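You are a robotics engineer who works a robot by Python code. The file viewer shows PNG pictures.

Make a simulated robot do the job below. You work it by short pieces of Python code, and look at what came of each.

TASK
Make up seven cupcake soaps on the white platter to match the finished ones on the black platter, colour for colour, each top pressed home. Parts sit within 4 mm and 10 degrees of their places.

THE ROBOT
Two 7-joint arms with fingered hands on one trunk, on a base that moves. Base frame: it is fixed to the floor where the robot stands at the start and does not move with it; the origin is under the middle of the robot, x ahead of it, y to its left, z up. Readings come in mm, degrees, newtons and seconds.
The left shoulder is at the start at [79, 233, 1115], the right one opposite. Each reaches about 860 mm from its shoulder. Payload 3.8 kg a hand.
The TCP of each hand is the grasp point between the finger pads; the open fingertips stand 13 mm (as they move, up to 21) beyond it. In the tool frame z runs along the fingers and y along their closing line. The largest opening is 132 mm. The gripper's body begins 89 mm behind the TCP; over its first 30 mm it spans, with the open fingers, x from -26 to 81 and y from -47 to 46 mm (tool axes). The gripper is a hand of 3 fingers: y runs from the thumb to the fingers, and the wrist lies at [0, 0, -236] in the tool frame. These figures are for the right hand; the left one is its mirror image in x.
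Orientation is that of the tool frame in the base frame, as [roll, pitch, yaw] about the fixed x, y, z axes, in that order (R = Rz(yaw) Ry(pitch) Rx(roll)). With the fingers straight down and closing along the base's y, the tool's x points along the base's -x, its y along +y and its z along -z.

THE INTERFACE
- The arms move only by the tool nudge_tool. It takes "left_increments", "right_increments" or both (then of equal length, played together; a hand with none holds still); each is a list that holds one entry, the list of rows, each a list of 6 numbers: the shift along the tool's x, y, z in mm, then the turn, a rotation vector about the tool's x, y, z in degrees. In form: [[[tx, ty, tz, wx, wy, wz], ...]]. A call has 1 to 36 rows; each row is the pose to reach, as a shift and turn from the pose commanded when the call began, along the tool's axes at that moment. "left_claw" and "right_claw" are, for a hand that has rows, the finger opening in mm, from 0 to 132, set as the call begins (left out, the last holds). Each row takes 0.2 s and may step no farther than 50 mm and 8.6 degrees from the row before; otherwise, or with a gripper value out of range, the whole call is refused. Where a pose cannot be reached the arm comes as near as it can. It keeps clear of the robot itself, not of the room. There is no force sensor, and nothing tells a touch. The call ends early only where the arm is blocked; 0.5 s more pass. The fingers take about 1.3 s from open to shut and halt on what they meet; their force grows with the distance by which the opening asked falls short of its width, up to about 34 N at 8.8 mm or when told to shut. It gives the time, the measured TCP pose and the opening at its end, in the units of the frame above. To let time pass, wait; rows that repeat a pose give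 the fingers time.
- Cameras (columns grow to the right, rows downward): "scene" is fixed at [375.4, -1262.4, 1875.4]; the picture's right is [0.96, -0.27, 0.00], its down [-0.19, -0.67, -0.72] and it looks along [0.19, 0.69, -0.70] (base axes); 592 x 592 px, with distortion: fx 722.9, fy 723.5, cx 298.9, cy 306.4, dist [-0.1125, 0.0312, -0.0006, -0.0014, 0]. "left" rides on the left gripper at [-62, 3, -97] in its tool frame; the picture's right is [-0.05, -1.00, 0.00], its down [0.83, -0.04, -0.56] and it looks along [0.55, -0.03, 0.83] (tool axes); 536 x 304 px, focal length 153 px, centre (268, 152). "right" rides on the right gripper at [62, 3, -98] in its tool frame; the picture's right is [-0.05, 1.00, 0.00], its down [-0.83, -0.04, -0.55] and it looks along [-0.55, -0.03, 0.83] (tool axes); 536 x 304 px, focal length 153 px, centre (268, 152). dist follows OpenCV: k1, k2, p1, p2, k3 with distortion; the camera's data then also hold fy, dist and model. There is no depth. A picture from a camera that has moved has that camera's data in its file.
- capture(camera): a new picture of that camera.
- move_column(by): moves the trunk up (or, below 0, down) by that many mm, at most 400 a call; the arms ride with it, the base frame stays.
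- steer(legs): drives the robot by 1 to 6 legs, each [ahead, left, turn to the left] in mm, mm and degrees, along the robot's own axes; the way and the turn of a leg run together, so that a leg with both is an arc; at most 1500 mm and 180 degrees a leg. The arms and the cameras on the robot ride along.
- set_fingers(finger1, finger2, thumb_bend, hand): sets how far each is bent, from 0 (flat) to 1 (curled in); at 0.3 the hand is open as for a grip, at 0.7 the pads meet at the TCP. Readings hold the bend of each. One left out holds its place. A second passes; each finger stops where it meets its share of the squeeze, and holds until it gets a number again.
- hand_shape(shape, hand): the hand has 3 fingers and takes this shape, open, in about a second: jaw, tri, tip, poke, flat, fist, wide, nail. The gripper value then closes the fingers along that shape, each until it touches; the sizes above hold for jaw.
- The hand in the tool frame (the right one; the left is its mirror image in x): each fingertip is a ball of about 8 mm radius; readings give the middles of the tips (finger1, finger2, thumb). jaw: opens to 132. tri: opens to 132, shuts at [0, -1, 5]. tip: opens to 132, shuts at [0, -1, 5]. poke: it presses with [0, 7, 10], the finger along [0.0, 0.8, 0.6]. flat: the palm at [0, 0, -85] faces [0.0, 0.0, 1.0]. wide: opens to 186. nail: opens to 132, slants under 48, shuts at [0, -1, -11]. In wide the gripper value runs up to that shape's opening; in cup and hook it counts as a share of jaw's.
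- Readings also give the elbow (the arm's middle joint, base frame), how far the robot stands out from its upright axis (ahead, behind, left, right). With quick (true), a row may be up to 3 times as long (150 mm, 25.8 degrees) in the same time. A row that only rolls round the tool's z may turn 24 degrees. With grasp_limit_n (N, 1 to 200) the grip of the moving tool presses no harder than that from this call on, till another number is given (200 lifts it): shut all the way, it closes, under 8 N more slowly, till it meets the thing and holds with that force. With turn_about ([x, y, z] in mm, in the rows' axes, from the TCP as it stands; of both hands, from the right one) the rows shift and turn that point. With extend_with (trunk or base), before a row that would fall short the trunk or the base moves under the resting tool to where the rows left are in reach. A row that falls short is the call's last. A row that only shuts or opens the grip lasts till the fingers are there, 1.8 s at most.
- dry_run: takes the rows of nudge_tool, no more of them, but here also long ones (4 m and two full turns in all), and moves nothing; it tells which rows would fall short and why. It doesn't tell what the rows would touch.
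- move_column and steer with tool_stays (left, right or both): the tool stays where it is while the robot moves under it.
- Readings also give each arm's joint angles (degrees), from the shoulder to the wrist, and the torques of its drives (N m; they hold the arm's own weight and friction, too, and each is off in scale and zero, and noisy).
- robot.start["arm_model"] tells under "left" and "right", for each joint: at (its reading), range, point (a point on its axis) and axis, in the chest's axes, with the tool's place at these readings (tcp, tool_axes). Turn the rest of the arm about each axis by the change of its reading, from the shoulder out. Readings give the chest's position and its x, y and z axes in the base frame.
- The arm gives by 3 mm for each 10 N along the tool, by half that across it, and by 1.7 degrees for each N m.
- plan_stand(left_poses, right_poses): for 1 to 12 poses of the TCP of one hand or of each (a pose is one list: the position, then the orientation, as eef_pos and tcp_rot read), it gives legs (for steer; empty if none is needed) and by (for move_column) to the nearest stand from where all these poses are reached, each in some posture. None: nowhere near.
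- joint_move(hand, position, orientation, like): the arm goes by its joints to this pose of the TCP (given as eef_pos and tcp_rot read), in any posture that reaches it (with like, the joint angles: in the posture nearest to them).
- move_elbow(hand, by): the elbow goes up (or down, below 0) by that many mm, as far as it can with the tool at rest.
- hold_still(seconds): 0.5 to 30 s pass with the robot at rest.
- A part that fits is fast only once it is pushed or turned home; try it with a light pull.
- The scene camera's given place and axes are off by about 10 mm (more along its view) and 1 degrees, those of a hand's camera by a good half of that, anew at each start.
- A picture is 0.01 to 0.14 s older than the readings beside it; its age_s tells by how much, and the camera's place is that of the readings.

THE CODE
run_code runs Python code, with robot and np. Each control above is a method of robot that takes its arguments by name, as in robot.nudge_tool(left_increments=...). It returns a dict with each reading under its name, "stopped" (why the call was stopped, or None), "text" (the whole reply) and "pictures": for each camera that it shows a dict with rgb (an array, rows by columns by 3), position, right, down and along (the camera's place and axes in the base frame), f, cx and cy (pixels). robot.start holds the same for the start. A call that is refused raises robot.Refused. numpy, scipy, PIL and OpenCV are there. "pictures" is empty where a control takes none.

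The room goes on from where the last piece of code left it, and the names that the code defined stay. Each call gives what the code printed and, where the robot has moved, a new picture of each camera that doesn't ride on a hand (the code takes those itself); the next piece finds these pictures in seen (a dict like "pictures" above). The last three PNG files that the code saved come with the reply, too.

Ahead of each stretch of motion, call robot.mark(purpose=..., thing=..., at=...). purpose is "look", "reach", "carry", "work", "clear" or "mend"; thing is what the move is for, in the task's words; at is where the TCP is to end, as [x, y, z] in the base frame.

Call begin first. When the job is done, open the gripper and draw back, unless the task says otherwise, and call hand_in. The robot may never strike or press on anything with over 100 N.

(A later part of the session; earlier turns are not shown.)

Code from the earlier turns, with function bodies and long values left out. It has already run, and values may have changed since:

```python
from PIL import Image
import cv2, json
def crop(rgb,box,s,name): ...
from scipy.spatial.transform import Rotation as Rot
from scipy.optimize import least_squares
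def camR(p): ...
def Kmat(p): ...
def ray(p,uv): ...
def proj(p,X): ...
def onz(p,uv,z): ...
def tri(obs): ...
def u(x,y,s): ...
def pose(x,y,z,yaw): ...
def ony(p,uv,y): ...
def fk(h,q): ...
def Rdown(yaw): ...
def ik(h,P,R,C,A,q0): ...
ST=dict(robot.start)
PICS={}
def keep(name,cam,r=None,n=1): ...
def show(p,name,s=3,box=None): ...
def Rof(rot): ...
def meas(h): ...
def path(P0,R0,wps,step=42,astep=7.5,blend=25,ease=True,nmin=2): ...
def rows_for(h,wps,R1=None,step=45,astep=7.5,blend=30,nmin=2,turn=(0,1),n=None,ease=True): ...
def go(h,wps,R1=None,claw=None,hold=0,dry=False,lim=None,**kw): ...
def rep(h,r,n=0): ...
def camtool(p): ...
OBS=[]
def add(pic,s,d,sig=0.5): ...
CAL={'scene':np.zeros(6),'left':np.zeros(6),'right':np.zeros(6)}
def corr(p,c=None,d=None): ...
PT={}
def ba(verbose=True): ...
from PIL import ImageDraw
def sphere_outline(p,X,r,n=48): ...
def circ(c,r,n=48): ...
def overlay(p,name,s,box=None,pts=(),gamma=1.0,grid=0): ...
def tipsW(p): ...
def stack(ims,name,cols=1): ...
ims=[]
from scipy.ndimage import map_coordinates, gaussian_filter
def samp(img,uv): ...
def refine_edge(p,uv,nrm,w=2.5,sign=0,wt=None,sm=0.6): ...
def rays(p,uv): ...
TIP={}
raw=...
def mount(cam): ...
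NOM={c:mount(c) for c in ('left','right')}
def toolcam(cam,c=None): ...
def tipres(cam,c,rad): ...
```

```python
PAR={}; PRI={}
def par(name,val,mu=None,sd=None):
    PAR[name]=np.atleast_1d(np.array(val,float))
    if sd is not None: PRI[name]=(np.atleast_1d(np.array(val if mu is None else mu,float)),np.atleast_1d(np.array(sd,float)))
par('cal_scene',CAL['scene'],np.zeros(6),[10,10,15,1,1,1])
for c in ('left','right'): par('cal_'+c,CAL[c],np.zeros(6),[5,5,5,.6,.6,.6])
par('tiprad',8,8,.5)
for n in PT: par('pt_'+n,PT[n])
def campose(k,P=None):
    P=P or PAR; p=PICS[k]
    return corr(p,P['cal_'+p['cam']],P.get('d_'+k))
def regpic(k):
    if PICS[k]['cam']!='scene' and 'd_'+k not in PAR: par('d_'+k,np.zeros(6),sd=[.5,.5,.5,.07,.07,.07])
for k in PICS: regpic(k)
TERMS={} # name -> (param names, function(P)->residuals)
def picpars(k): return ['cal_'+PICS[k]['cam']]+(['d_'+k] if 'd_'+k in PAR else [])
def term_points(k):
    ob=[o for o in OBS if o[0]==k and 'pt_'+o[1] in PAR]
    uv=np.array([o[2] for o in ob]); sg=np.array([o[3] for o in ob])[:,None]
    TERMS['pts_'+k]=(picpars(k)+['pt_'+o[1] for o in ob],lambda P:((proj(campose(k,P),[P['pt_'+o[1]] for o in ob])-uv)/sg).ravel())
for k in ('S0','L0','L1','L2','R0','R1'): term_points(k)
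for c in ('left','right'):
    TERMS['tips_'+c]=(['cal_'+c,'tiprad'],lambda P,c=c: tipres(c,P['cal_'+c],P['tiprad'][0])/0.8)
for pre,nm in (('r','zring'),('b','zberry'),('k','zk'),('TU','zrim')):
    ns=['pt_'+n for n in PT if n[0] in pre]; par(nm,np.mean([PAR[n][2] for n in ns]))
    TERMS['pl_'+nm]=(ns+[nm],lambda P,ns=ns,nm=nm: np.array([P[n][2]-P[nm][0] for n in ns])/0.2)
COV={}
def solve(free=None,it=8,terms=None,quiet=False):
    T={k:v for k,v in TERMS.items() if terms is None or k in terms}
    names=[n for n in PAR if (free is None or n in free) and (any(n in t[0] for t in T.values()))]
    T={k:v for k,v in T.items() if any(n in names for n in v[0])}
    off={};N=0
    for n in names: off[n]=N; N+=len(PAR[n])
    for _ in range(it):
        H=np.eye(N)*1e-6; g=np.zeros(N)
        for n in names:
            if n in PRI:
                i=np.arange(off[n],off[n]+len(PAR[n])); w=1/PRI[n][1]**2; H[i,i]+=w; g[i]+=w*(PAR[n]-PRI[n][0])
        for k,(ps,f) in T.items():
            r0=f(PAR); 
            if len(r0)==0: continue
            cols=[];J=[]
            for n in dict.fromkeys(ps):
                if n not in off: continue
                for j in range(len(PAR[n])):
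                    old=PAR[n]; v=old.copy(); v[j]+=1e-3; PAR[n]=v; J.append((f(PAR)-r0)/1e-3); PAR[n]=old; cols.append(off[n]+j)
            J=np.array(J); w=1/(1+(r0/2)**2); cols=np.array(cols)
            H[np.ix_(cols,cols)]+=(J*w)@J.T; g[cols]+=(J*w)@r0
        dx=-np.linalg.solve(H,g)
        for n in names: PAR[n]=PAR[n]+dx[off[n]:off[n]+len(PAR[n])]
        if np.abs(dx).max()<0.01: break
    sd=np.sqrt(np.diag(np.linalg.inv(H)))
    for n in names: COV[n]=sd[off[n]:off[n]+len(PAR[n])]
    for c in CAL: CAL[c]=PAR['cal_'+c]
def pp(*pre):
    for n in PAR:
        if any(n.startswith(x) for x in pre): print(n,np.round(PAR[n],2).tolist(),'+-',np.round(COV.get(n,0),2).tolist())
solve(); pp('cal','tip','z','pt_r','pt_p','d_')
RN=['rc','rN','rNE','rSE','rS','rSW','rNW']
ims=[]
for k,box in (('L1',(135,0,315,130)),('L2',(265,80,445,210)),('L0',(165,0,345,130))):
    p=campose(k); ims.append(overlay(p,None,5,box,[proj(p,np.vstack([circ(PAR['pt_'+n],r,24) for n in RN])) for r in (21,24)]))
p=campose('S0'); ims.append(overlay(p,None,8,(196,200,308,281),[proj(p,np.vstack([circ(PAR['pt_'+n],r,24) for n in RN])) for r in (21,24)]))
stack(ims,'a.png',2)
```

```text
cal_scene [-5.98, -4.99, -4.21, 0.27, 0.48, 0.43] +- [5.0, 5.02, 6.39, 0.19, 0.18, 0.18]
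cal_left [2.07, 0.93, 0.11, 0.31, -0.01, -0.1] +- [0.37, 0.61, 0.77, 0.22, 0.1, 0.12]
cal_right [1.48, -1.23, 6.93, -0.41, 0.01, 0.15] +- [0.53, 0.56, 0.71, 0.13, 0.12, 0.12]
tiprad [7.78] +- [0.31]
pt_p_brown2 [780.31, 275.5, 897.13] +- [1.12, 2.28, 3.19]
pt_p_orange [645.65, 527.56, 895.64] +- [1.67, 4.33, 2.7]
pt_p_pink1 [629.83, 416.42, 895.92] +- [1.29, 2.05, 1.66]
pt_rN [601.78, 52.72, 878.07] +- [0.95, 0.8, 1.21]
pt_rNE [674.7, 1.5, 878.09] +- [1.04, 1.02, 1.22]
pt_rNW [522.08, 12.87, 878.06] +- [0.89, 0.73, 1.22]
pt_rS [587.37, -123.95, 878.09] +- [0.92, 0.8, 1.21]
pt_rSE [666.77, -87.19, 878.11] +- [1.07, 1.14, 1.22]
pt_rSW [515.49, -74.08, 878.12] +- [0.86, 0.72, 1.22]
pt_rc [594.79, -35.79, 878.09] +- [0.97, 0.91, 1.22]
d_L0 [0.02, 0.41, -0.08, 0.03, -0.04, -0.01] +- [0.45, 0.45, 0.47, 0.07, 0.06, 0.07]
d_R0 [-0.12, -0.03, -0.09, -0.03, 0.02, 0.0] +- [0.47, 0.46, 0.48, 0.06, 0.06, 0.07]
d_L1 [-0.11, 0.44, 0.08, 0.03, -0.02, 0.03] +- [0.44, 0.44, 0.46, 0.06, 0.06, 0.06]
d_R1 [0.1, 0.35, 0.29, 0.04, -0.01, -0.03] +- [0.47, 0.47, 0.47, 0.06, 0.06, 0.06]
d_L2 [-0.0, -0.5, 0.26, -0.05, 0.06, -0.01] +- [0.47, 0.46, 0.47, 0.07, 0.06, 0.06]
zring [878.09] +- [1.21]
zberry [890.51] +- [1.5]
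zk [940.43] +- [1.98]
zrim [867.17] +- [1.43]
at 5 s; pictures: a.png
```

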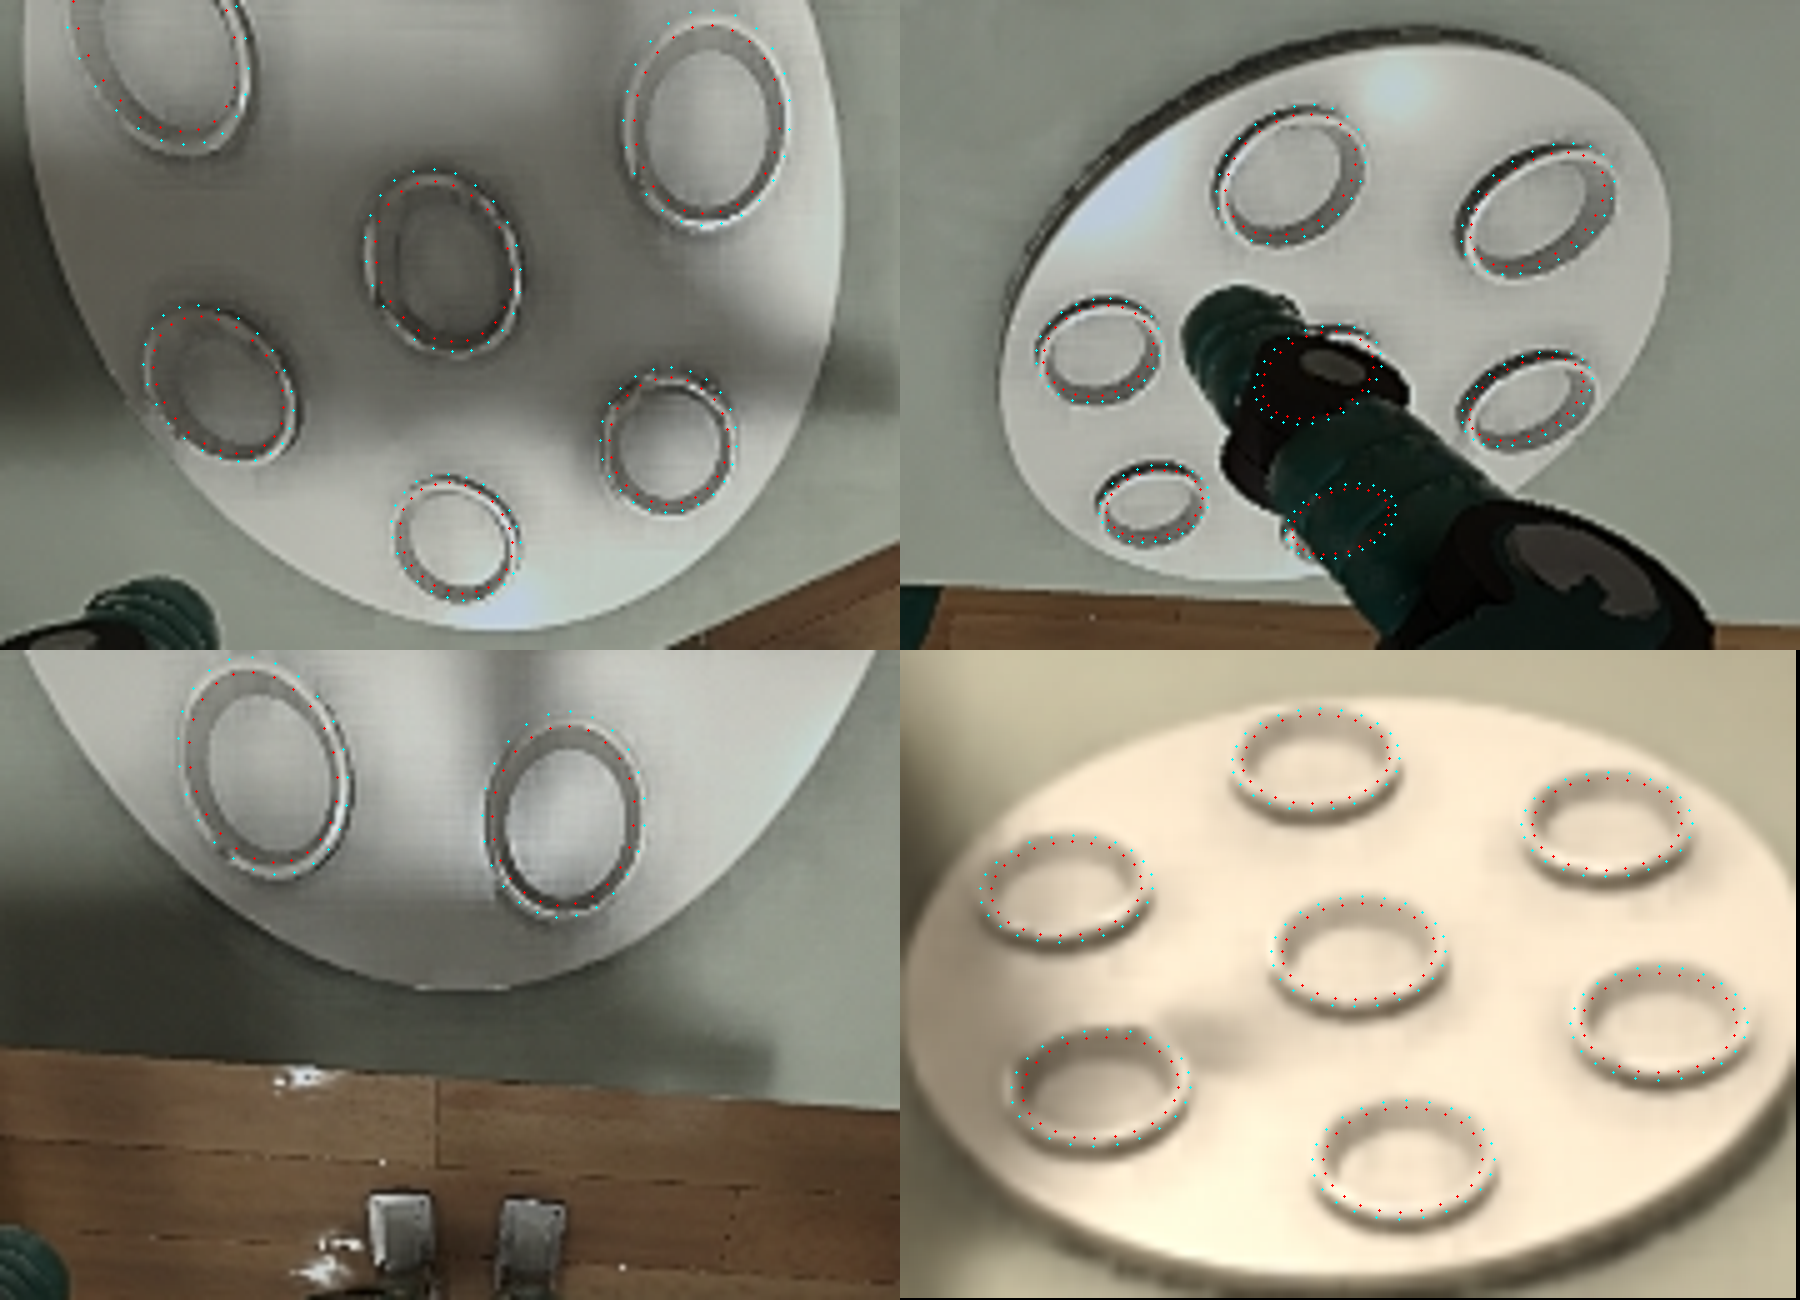

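```python
par('plat',[595,-35.7,87,85.6]) # centre x,y, pitch, angle of N
par('plz',[870,878]); par('plr',[120,18,22.3])
ANG={'rN':0,'rNW':60,'rSW':120,'rS':180,'rSE':240,'rNE':300}
def ringxy(n,P=None):
    P=P or PAR; x,y,R,a=P['plat']
    if n=='rc': return np.array([x,y])
    a=np.radians(a+ANG[n]); return np.array([x+R*np.cos(a),y+R*np.sin(a)])
EDG={}
def fingermask(p):
    a=p['rgb']; m=(((a[...,1]>a[...,0]*1.35+3)&(a[...,2]>a[...,0]*1.2)&(a[...,0]<90))|(a.max(2)<32)).astype(np.uint8)
    m=cv2.morphologyEx(m,cv2.MORPH_CLOSE,np.ones((7,7),np.uint8)); m=cv2.morphologyEx(m,cv2.MORPH_OPEN,np.ones((5,5),np.uint8))
    return cv2.dilate(m,np.ones((7,7),np.uint8))>0
def term_circle(tag,k,fun,ps,sign=0,sel=None,w=1.8,n=36,sig=0.5,minst=0.08,wt=None,mask=True,valid=None):
    """fun(P)->(centre,r)"""
    p=campose(k); c,r=fun(PAR); X=circ(c,r,n); X2=circ(c,r+.1,n); t=np.linspace(0,2*np.pi,n,endpoint=False)
    uv=proj(p,X); tg=proj(p,np.array(c)+r*np.stack([np.cos(t+.01),np.sin(t+.01),0*t],1))-uv
    nr=np.stack([tg[:,1],-tg[:,0]],1); nr/=np.linalg.norm(nr,axis=1)[:,None]; o=proj(p,X2)-uv; s=np.sum(o*nr,1); nr*=np.sign(s)[:,None]; sc_=np.abs(s)/.1
    e,st=refine_edge(p,uv,nr,w,sign,wt)
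    ok=(st>minst)&((X-p['position'])@p['along']>10)
    d=np.array(c)[:2]-p['position'][:2]; far=np.cos(t-np.arctan2(d[1],d[0]))
    if sel is not None: ok&=sel(far)
    if valid is not None: ok&=valid(e)
    if mask and p['cam']!='scene':
        m=fingermask(p); ii=np.clip(np.round(e).astype(int),0,[535,303]); ok&=~m[ii[:,1],ii[:,0]]
    e=e[ok]; sc_=sc_[ok]; EDG[(k,tag)]=e
    if len(e)<4: TERMS.pop(f'{tag}_{k}',None); return 0
    def f(P):
        q=campose(k,P); c,r=fun(P); v=rays(q,e); Y=q['position']+v*((c[2]-q['position'][2])/v[:,2])[:,None]
        return (np.linalg.norm(Y[:,:2]-np.array(c)[:2],axis=1)-r)*sc_/sig
    TERMS[f'{tag}_{k}']=(picpars(k)+ps,f); return len(e)
VIS={'L0':['rSW','rNW'],'L1':['rc','rN','rNW','rSW','rS','rNE'],'L2':['rNE','rSE','rS','rN','rNW'],'S0':RN}
def plat_terms(k,rs,w=1.5,rim=True):
    for n in rs:
        term_circle('bot'+n,k,lambda P,n=n:(np.r_[ringxy(n,P),P['plz'][0]],P['plr'][1]),['plat','plz','plr'],-1,lambda f:f>0.0,w,24,.6,.04)
        term_circle('top'+n,k,lambda P,n=n:(np.r_[ringxy(n,P),P['plz'][1]],P['plr'][2]),['plat','plz','plr'],1,lambda f:f>0.0,w,24,.6,.04)
    if rim: term_circle('rim',k,lambda P:(np.r_[P['plat'][:2],P['plz'][0]],P['plr'][0]),['plat','plz','plr'],-1,None,w+1.5,72,.5,.08)
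for it in range(2):
    for k,rs in VIS.items(): plat_terms(k,rs)
    for k in ('R0','R1'): plat_terms(k,[])
    solve(it=5)
pp('cal','tip','z','pl','pt_p','d_')
ims=[]
for k,box in (('L1',(135,0,315,130)),('L2',(265,80,445,210)),('L0',(165,0,345,130)),('S0',(196,200,308,281))):
    p=campose(k); ims.append(overlay(p,None,8 if k=='S0' else 5,box,[np.vstack([e for (kk,t),e in EDG.items() if kk==k and t.startswith(s)]) for s in ('bot','top','rim')]))
stack(ims,'a.png',2)
print({k:round(float(np.sqrt(np.mean(f(PAR)**2))),2) for k,(ps,f) in TERMS.items()})
```

```text
cal_scene [-8.87, -2.98, 4.47, 0.14, 0.43, 0.31] +- [3.07, 2.72, 3.11, 0.1, 0.11, 0.1]
cal_left [2.64, 0.96, -0.2, 0.31, 0.17, 0.05] +- [0.34, 0.44, 0.74, 0.1, 0.09, 0.09]
cal_right [1.66, -0.87, 7.49, -0.54, -0.01, 0.23] +- [0.47, 0.53, 0.7, 0.11, 0.1, 0.09]
tiprad [7.75] +- [0.3]
pt_p_brown2 [780.52, 276.7, 896.61] +- [0.93, 2.05, 2.75]
pt_p_orange [646.16, 526.18, 898.25] +- [1.43, 4.02, 2.54]
pt_p_pink1 [630.27, 416.02, 897.62] +- [1.09, 1.93, 1.53]
d_L0 [-0.34, 0.98, -0.21, 0.07, -0.01, 0.03] +- [0.4, 0.38, 0.4, 0.06, 0.06, 0.06]
d_R0 [0.06, -0.02, 0.01, -0.03, -0.02, -0.01] +- [0.46, 0.45, 0.47, 0.06, 0.06, 0.06]
d_L1 [0.37, 0.38, -0.26, -0.01, -0.06, -0.03] +- [0.37, 0.38, 0.38, 0.06, 0.06, 0.06]
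d_R1 [0.15, 0.41, 0.47, 0.03, 0.02, -0.02] +- [0.45, 0.45, 0.45, 0.06, 0.06, 0.06]
d_L2 [-0.05, -0.95, 0.53, -0.04, 0.07, 0.03] +- [0.45, 0.44, 0.42, 0.06, 0.06, 0.06]
zring [877.84] +- [1.0]
zberry [891.16] +- [1.09]
zk [939.57] +- [1.41]
zrim [866.71] +- [1.13]
plat [593.62, -36.02, 88.27, 85.32] +- [0.49, 0.44, 0.16, 0.11]
plz [873.01, 881.68] +- [0.92, 0.95]
plr [124.98, 18.06, 21.59] +- [0.19, 0.1, 0.14]
{'pts_S0': 0.89, 'pts_L0': 0.53, 'pts_L1': 1.0, 'pts_L2': 0.8, 'pts_R0': 0.67, 'pts_R1': 0.98, 'tips_left': 0.57, 'tips_right': 0.81, 'pl_zring': 0.09, 'pl_zberry': 0.06, 'pl_zk': 0.01, 'pl_zrim': 0.27, 'botrSW_L0': 0.27, 'toprSW_L0': 0.37, 'botrNW_L0': 0.43, 'toprNW_L0': 0.35, 'botrc_L1': 1.27, 'toprc_L1': 0.72, 'botrN_L1': 0.62, 'toprN_L1': 0.25, 'botrNW_L1': 0.27, 'toprNW_L1': 0.32, 'botrSW_L1': 0.28, 'toprSW_L1': 0.34, 'botrS_L1': 0.27, 'toprS_L1': 0.36, 'botrNE_L1': 0.52, 'toprNE_L1': 0.47, 'rim_L1': 0.47, 'botrNE_L2': 0.3, 'toprNE_L2': 0.27, 'botrSE_L2': 0.6, 'toprSE_L2': 0.37, 'botrS_L2': 0.58, 'toprS_L2': 0.28, 'botrN_L2': 0.29, 'toprN_L2': 0.35, 'botrNW_L2': 0.23, 'toprNW_L2': 0.45, 'rim_L2': 0.41, 'botrc_S0': 0.52, 'toprc_S0': 0.2, 'botrN_S0': 0.65, 'toprN_S0': 0.42, 'botrNE_S0': 0.5, 'toprNE_S0': 0.33, 'botrSE_S0': 0.68, 'toprSE_S0': 0.39, 'botrS_S0': 0.63, 'toprS_S0': 0.3, 'botrSW_S0': 0.58, 'toprSW_S0': 0.69, 'botrNW_S0': 0.47, 'toprNW_S0': 0.39, 'rim_S0': 0.64, 'rim_R0': 1.1, 'rim_R1': 0.9, 'rim_L0': 0.39}
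at 5 s; pictures: a.png
```

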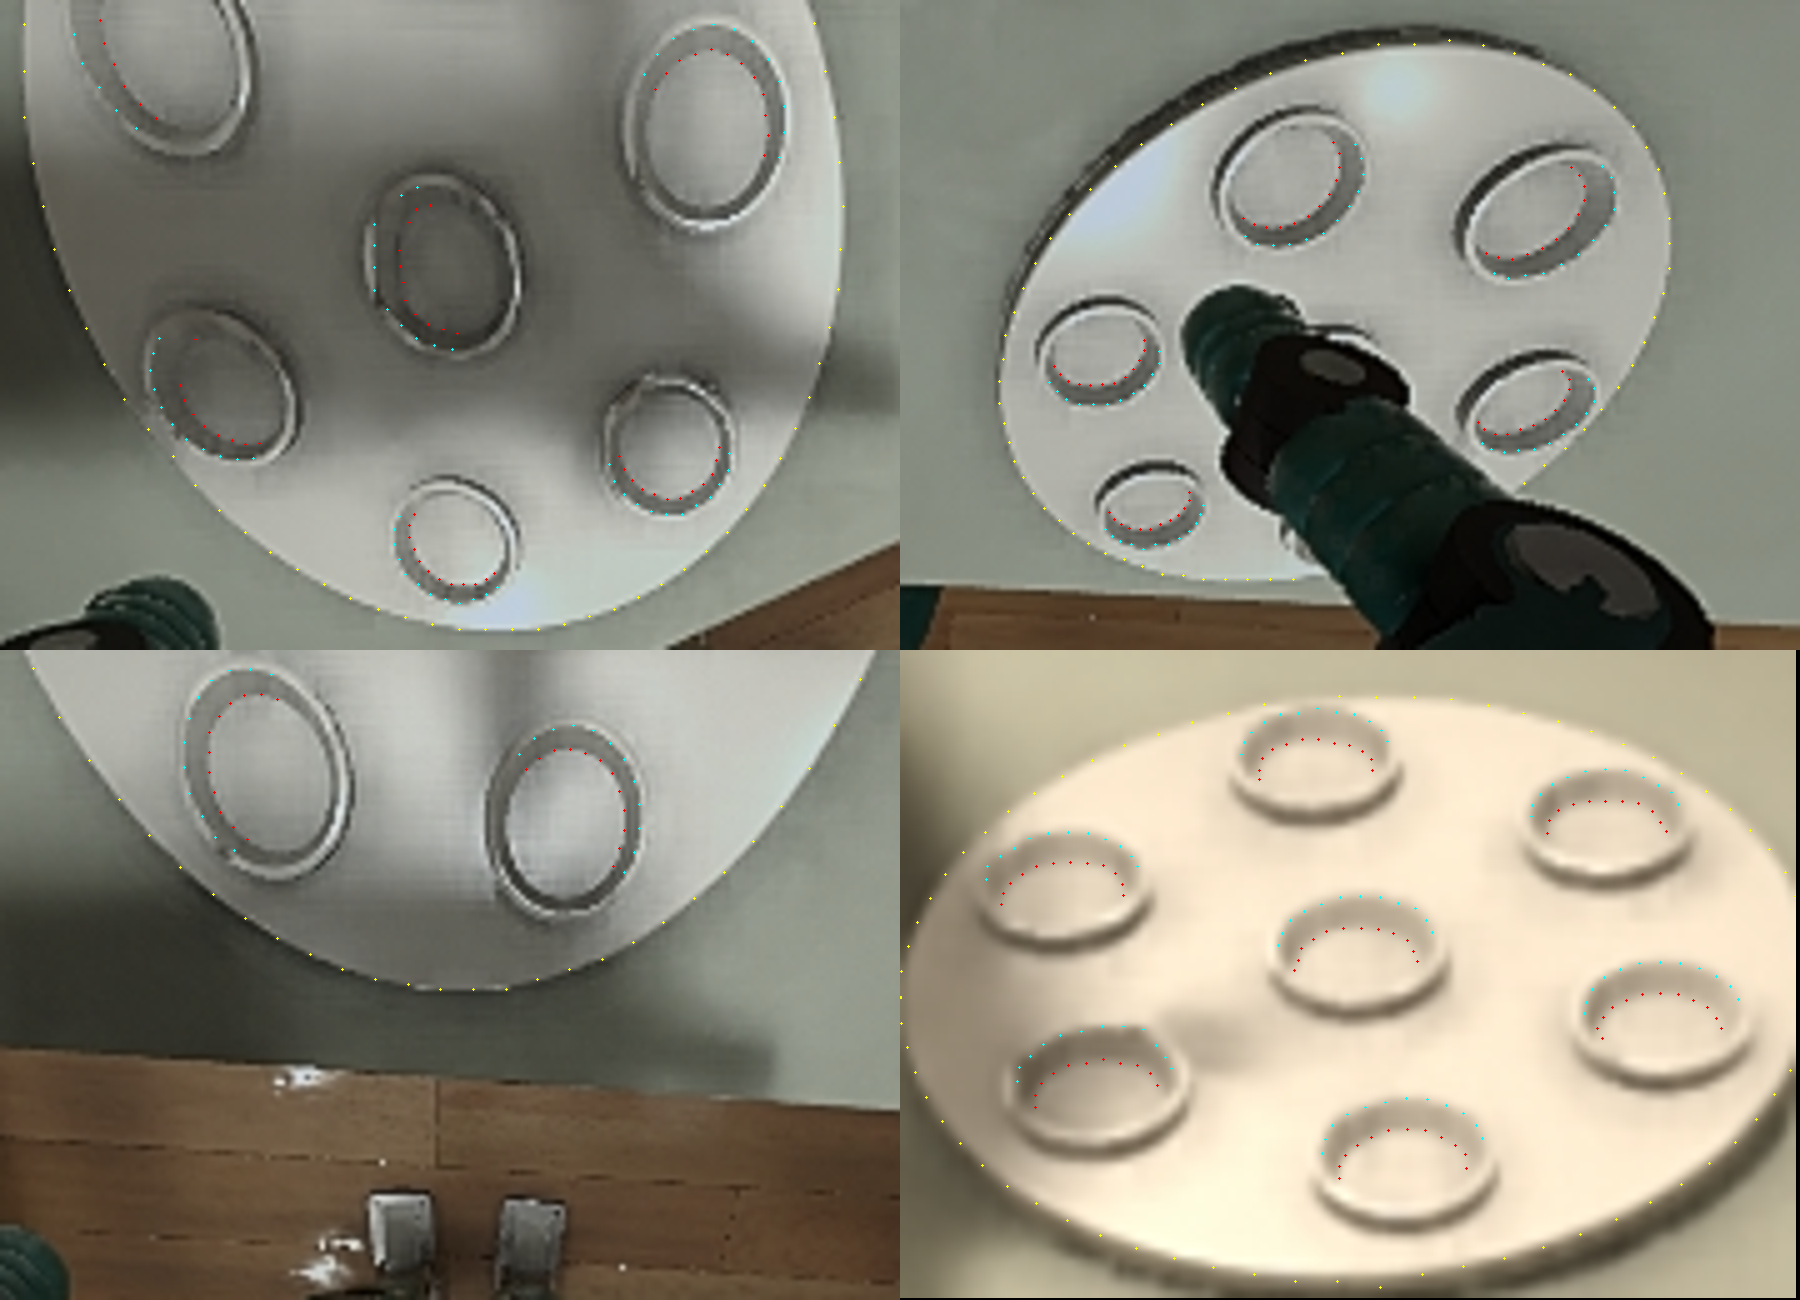

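```python
for c in ('left','right'): par('int_'+c,[0,-.5,-.5],sd=[.15,.4,.4])
def campose(k,P=None):
    P=P or PAR; p=PICS[k]
    q=corr(p,P['cal_'+p['cam']],P.get('d_'+k))
    if p['cam']!='scene':
        i=P['int_'+p['cam']]; q['f']=p['f']+i[0]; q['cx']=p['cx']+i[1]; q['cy']=p['cy']+i[2]
    return q
def toolcam(cam,c=None,P=None):
    P=P or PAR
    t,Rm=NOM[cam]; p=dict(PICS['L0' if cam=='left' else 'R0']); p['position']=t; p['right'],p['down'],p['along']=Rm; q=corr(p,P['cal_'+cam] if c is None else c)
    i=P['int_'+cam]; q['f']=p['f']+i[0]; q['cx']=p['cx']+i[1]; q['cy']=p['cy']+i[2]; return q
def picpars(k): return ['cal_'+PICS[k]['cam']]+(['d_'+k,'int_'+PICS[k]['cam']] if 'd_'+k in PAR else [])
for k,(ps,f) in TERMS.items():
    for c in ('left','right'):
        if 'cal_'+c in ps: ps.append('int_'+c)
OBS[:]=[o for o in OBS if o[1] not in RN]
TERMS.pop('pl_zring')
for k in ('S0','L0','L1','L2','R0','R1'): term_points(k)
solve(); pp('cal','int','z','pl','pt_p','d_')
YL=Rdown(205.3)
robot.mark(purpose='reach',thing='brown base',at=[780,277,886])
r=go('left',[[780.5,276.5,960],[780.5,276.5,930]],YL,claw=78,turn=(0,.8))
print(ST['left_fingertips'])
keep('L3','left',n=3); regpic('L3'); overlay(PICS['L3'],'a.png',3,gamma=.7)
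```

```text
cal_scene [-8.58, -4.48, 7.59, 0.16, 0.45, 0.31] +- [3.17, 2.79, 3.31, 0.1, 0.11, 0.1]
cal_left [2.27, 0.73, -0.14, 0.13, 0.19, 0.06] +- [0.39, 0.46, 0.76, 0.13, 0.09, 0.09]
cal_right [1.22, -1.2, 7.23, -0.69, 0.08, 0.2] +- [0.51, 0.54, 0.71, 0.14, 0.11, 0.1]
pt_p_brown2 [780.48, 276.5, 897.1] +- [0.93, 2.05, 2.75]
pt_p_orange [645.98, 525.38, 898.82] +- [1.44, 4.04, 2.54]
pt_p_pink1 [630.08, 415.18, 898.26] +- [1.1, 1.94, 1.53]
d_L0 [-0.38, 0.83, -0.19, 0.06, -0.01, 0.04] +- [0.4, 0.39, 0.4, 0.06, 0.06, 0.06]
d_R0 [-0.03, -0.04, 0.09, -0.02, -0.01, 0.0] +- [0.46, 0.45, 0.47, 0.06, 0.06, 0.06]
d_L1 [0.18, 0.23, -0.19, -0.01, -0.03, -0.03] +- [0.38, 0.38, 0.38, 0.06, 0.06, 0.06]
d_R1 [0.07, 0.35, 0.31, 0.02, 0.01, -0.03] +- [0.46, 0.45, 0.46, 0.06, 0.06, 0.06]
d_L2 [0.05, -0.69, 0.42, -0.03, 0.05, 0.02] +- [0.46, 0.44, 0.43, 0.06, 0.06, 0.06]
zring [877.84] +- [1.0]
zberry [892.14] +- [1.12]
zk [940.24] +- [1.44]
zrim [867.78] +- [1.15]
plat [593.7, -36.22, 88.04, 85.35] +- [0.51, 0.48, 0.17, 0.11]
plz [874.14, 882.78] +- [0.96, 0.99]
plr [124.68, 18.05, 21.56] +- [0.21, 0.1, 0.14]
int_left [0.0, -0.47, -0.74] +- [0.15, 0.29, 0.33]
int_right [0.12, -0.74, -0.79] +- [0.15, 0.32, 0.35]
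t=7.0 n=7 stop=None P=[780.6 276.5 931. ] err=[0.1 0.  1. ] rerr=[-0.22, 0.23, -0.1] open=77.8 q=[105.0, 92.4, -77.1, 102.3, -77.6, 86.6, -0.3] trunk=[-400.0, 82.0]
[[-12.6, 45.5, 6.1], [12.2, 46.2, 5.8], [-0.5, -47.4, 4.1]]
at 7 s; pictures: scene, a.png
```

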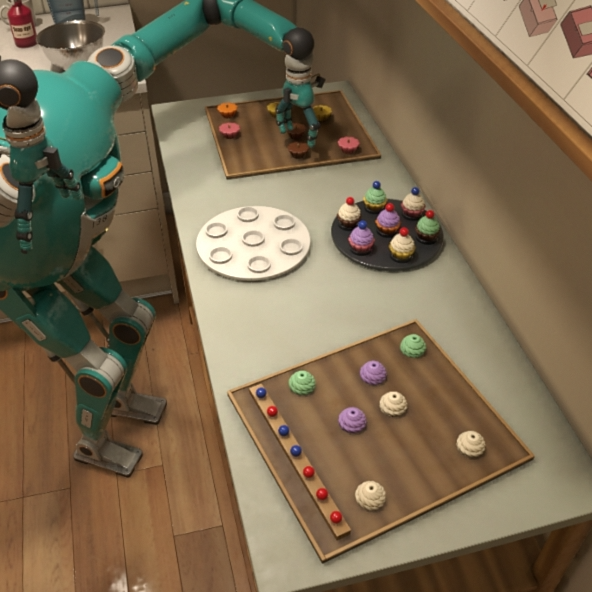

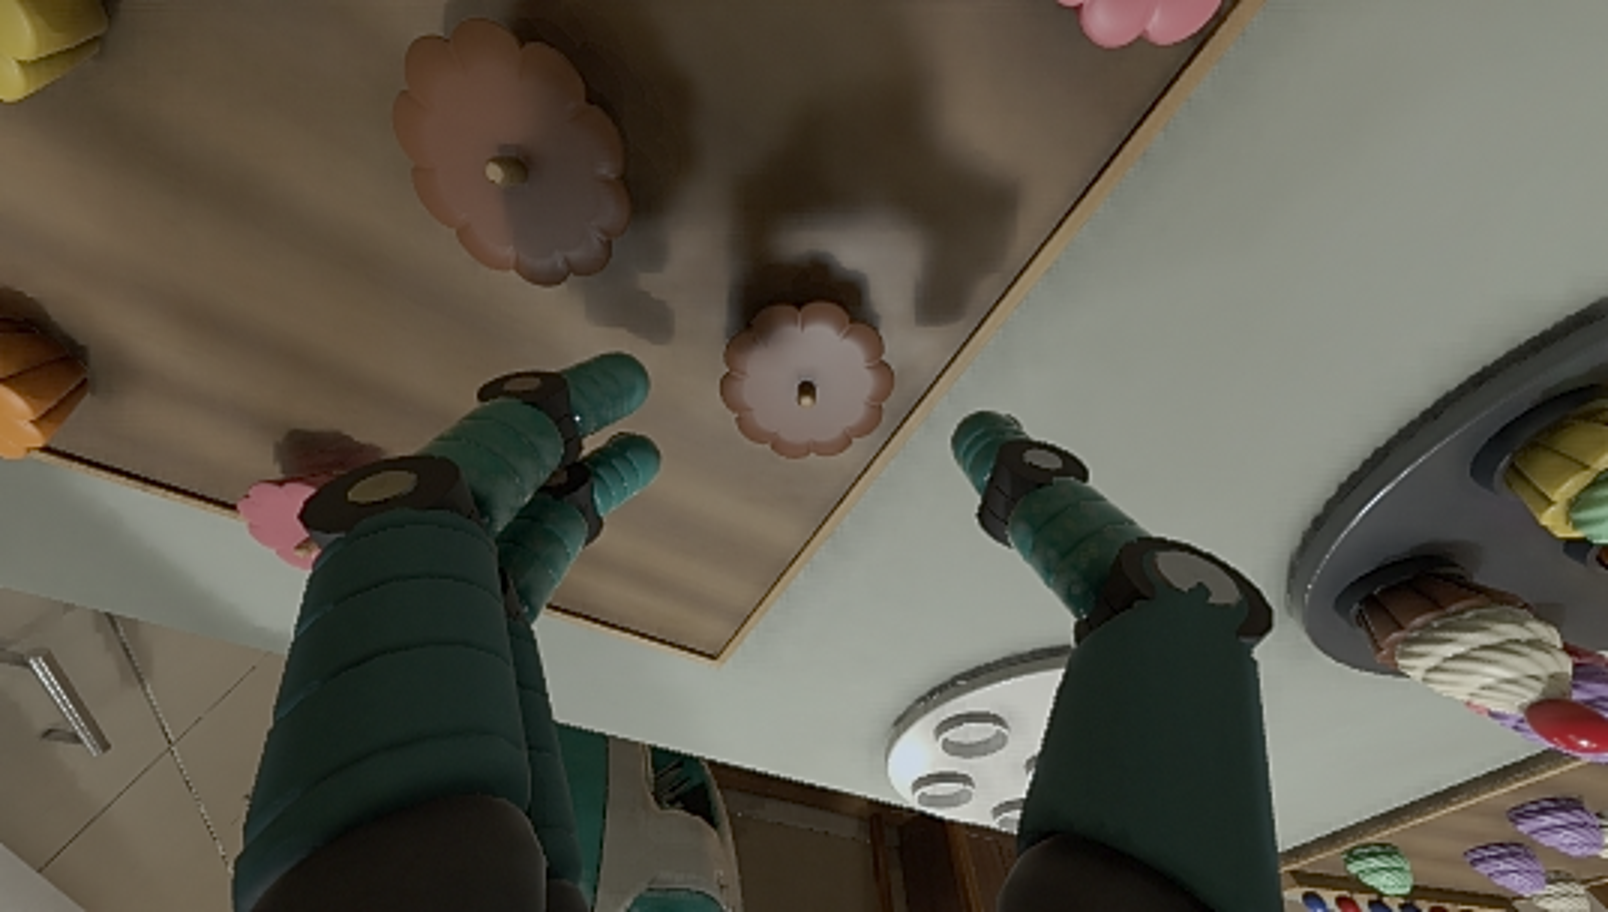

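```python
par('bshape',[20.5,7,888]) # lobe distance, lobe radius, outline z
PRI['bshape']=(np.array([20.5,7,888.]),np.array([3,1.5,20]))
def lobe_r(th,ph,b,a):
    d=(th-np.radians(ph)+np.pi/12)%(np.pi/6)-np.pi/12
    return b*np.cos(d)+np.sqrt(np.maximum(a*a-(b*np.sin(d))**2,0.01))
def base_outline(c,ph,P=None,n=96):
    P=P or PAR; b,a,_=P['bshape']; t=np.linspace(0,2*np.pi,n,endpoint=False); r=lobe_r(t,ph,b,a)
    return np.array(c)+np.stack([r*np.cos(t),r*np.sin(t),0*t],1),t
def radial_edges(p,c,r0,w,n=96,sm=.6):
    t=np.linspace(0,2*np.pi,n,endpoint=False); D=np.stack([np.cos(t),np.sin(t),0*t],1); r0=np.broadcast_to(r0,t.shape)[:,None]
    uv=proj(p,c+D*r0); nr=proj(p,c+D*(r0+.1))-uv; s=np.linalg.norm(nr,axis=1); nr/=s[:,None]
    e,st=refine_edge(p,uv,nr,w,0,sm=sm); return e,st,s/.1,t
def term_base(nm,k,w=2.5,zf=None,farmin=-2,minst=.06,first=False):
    key='B_'+nm; zf=zf or (lambda P:P['bshape'][2])
    p=campose(k); x,y,ph=PAR[key]; c=np.array([x,y,zf(PAR)]); t=np.linspace(0,2*np.pi,96,endpoint=False)
    e,st,s,t=radial_edges(p,c,26.8 if first else lobe_r(t,ph,*PAR['bshape'][:2]),w)
    d=c[:2]-p['position'][:2]; ok=(st>minst)&(np.cos(t-np.arctan2(d[1],d[0]))>farmin)
    if p['cam']!='scene':
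        m=fingermask(p); ii=np.clip(np.round(e).astype(int),0,[535,303]); ok&=~m[ii[:,1],ii[:,0]]
    e=e[ok]; s=s[ok]; EDG[(k,key)]=e
    def f(P,ph=None):
        q=campose(k,P); v=rays(q,e); Y=q['position']+v*((zf(P)-q['position'][2])/v[:,2])[:,None]; D=Y[:,:2]-P[key][:2]
        return (np.linalg.norm(D,axis=1)-lobe_r(np.arctan2(D[:,1],D[:,0]),P[key][2] if ph is None else ph,*P['bshape'][:2]))*s/.8
    if first:
        sc_=[np.sum(np.minimum(np.diff(f(PAR,ph))**2,2)) for ph in np.arange(0,30,1.)]; PAR[key][2]=float(np.argmin(sc_))
    TERMS[f'{key}_{k}']=(picpars(k)+[key,'bshape','plz','bh'],f)
par('bh',[24.],sd=[5])
p=campose('L3')
print(tri([(p,u(806,400,3)),(campose('L2'),u(424,60,3)),(campose('S0'),u(597,290,2))]))
ims=[overlay(p,None,10,(230,90,310,165),gamma=.7),overlay(p,None,8,(120,0,220,100),gamma=.7)]
ims+=[overlay(campose('L2'),None,10,(105,0,185,60),gamma=.6),overlay(campose('L2'),None,7,(0,90,125,155),gamma=.7)]
stack(ims,'a.png',2)
overlay(p,'b.png',10,(425,110,536,304),gamma=.7)
```

```text
(array([779.7, 273.8, 900. ]), array([1.2, 0.9, 1.4]))
at 7 s; pictures: a.png, b.png
```

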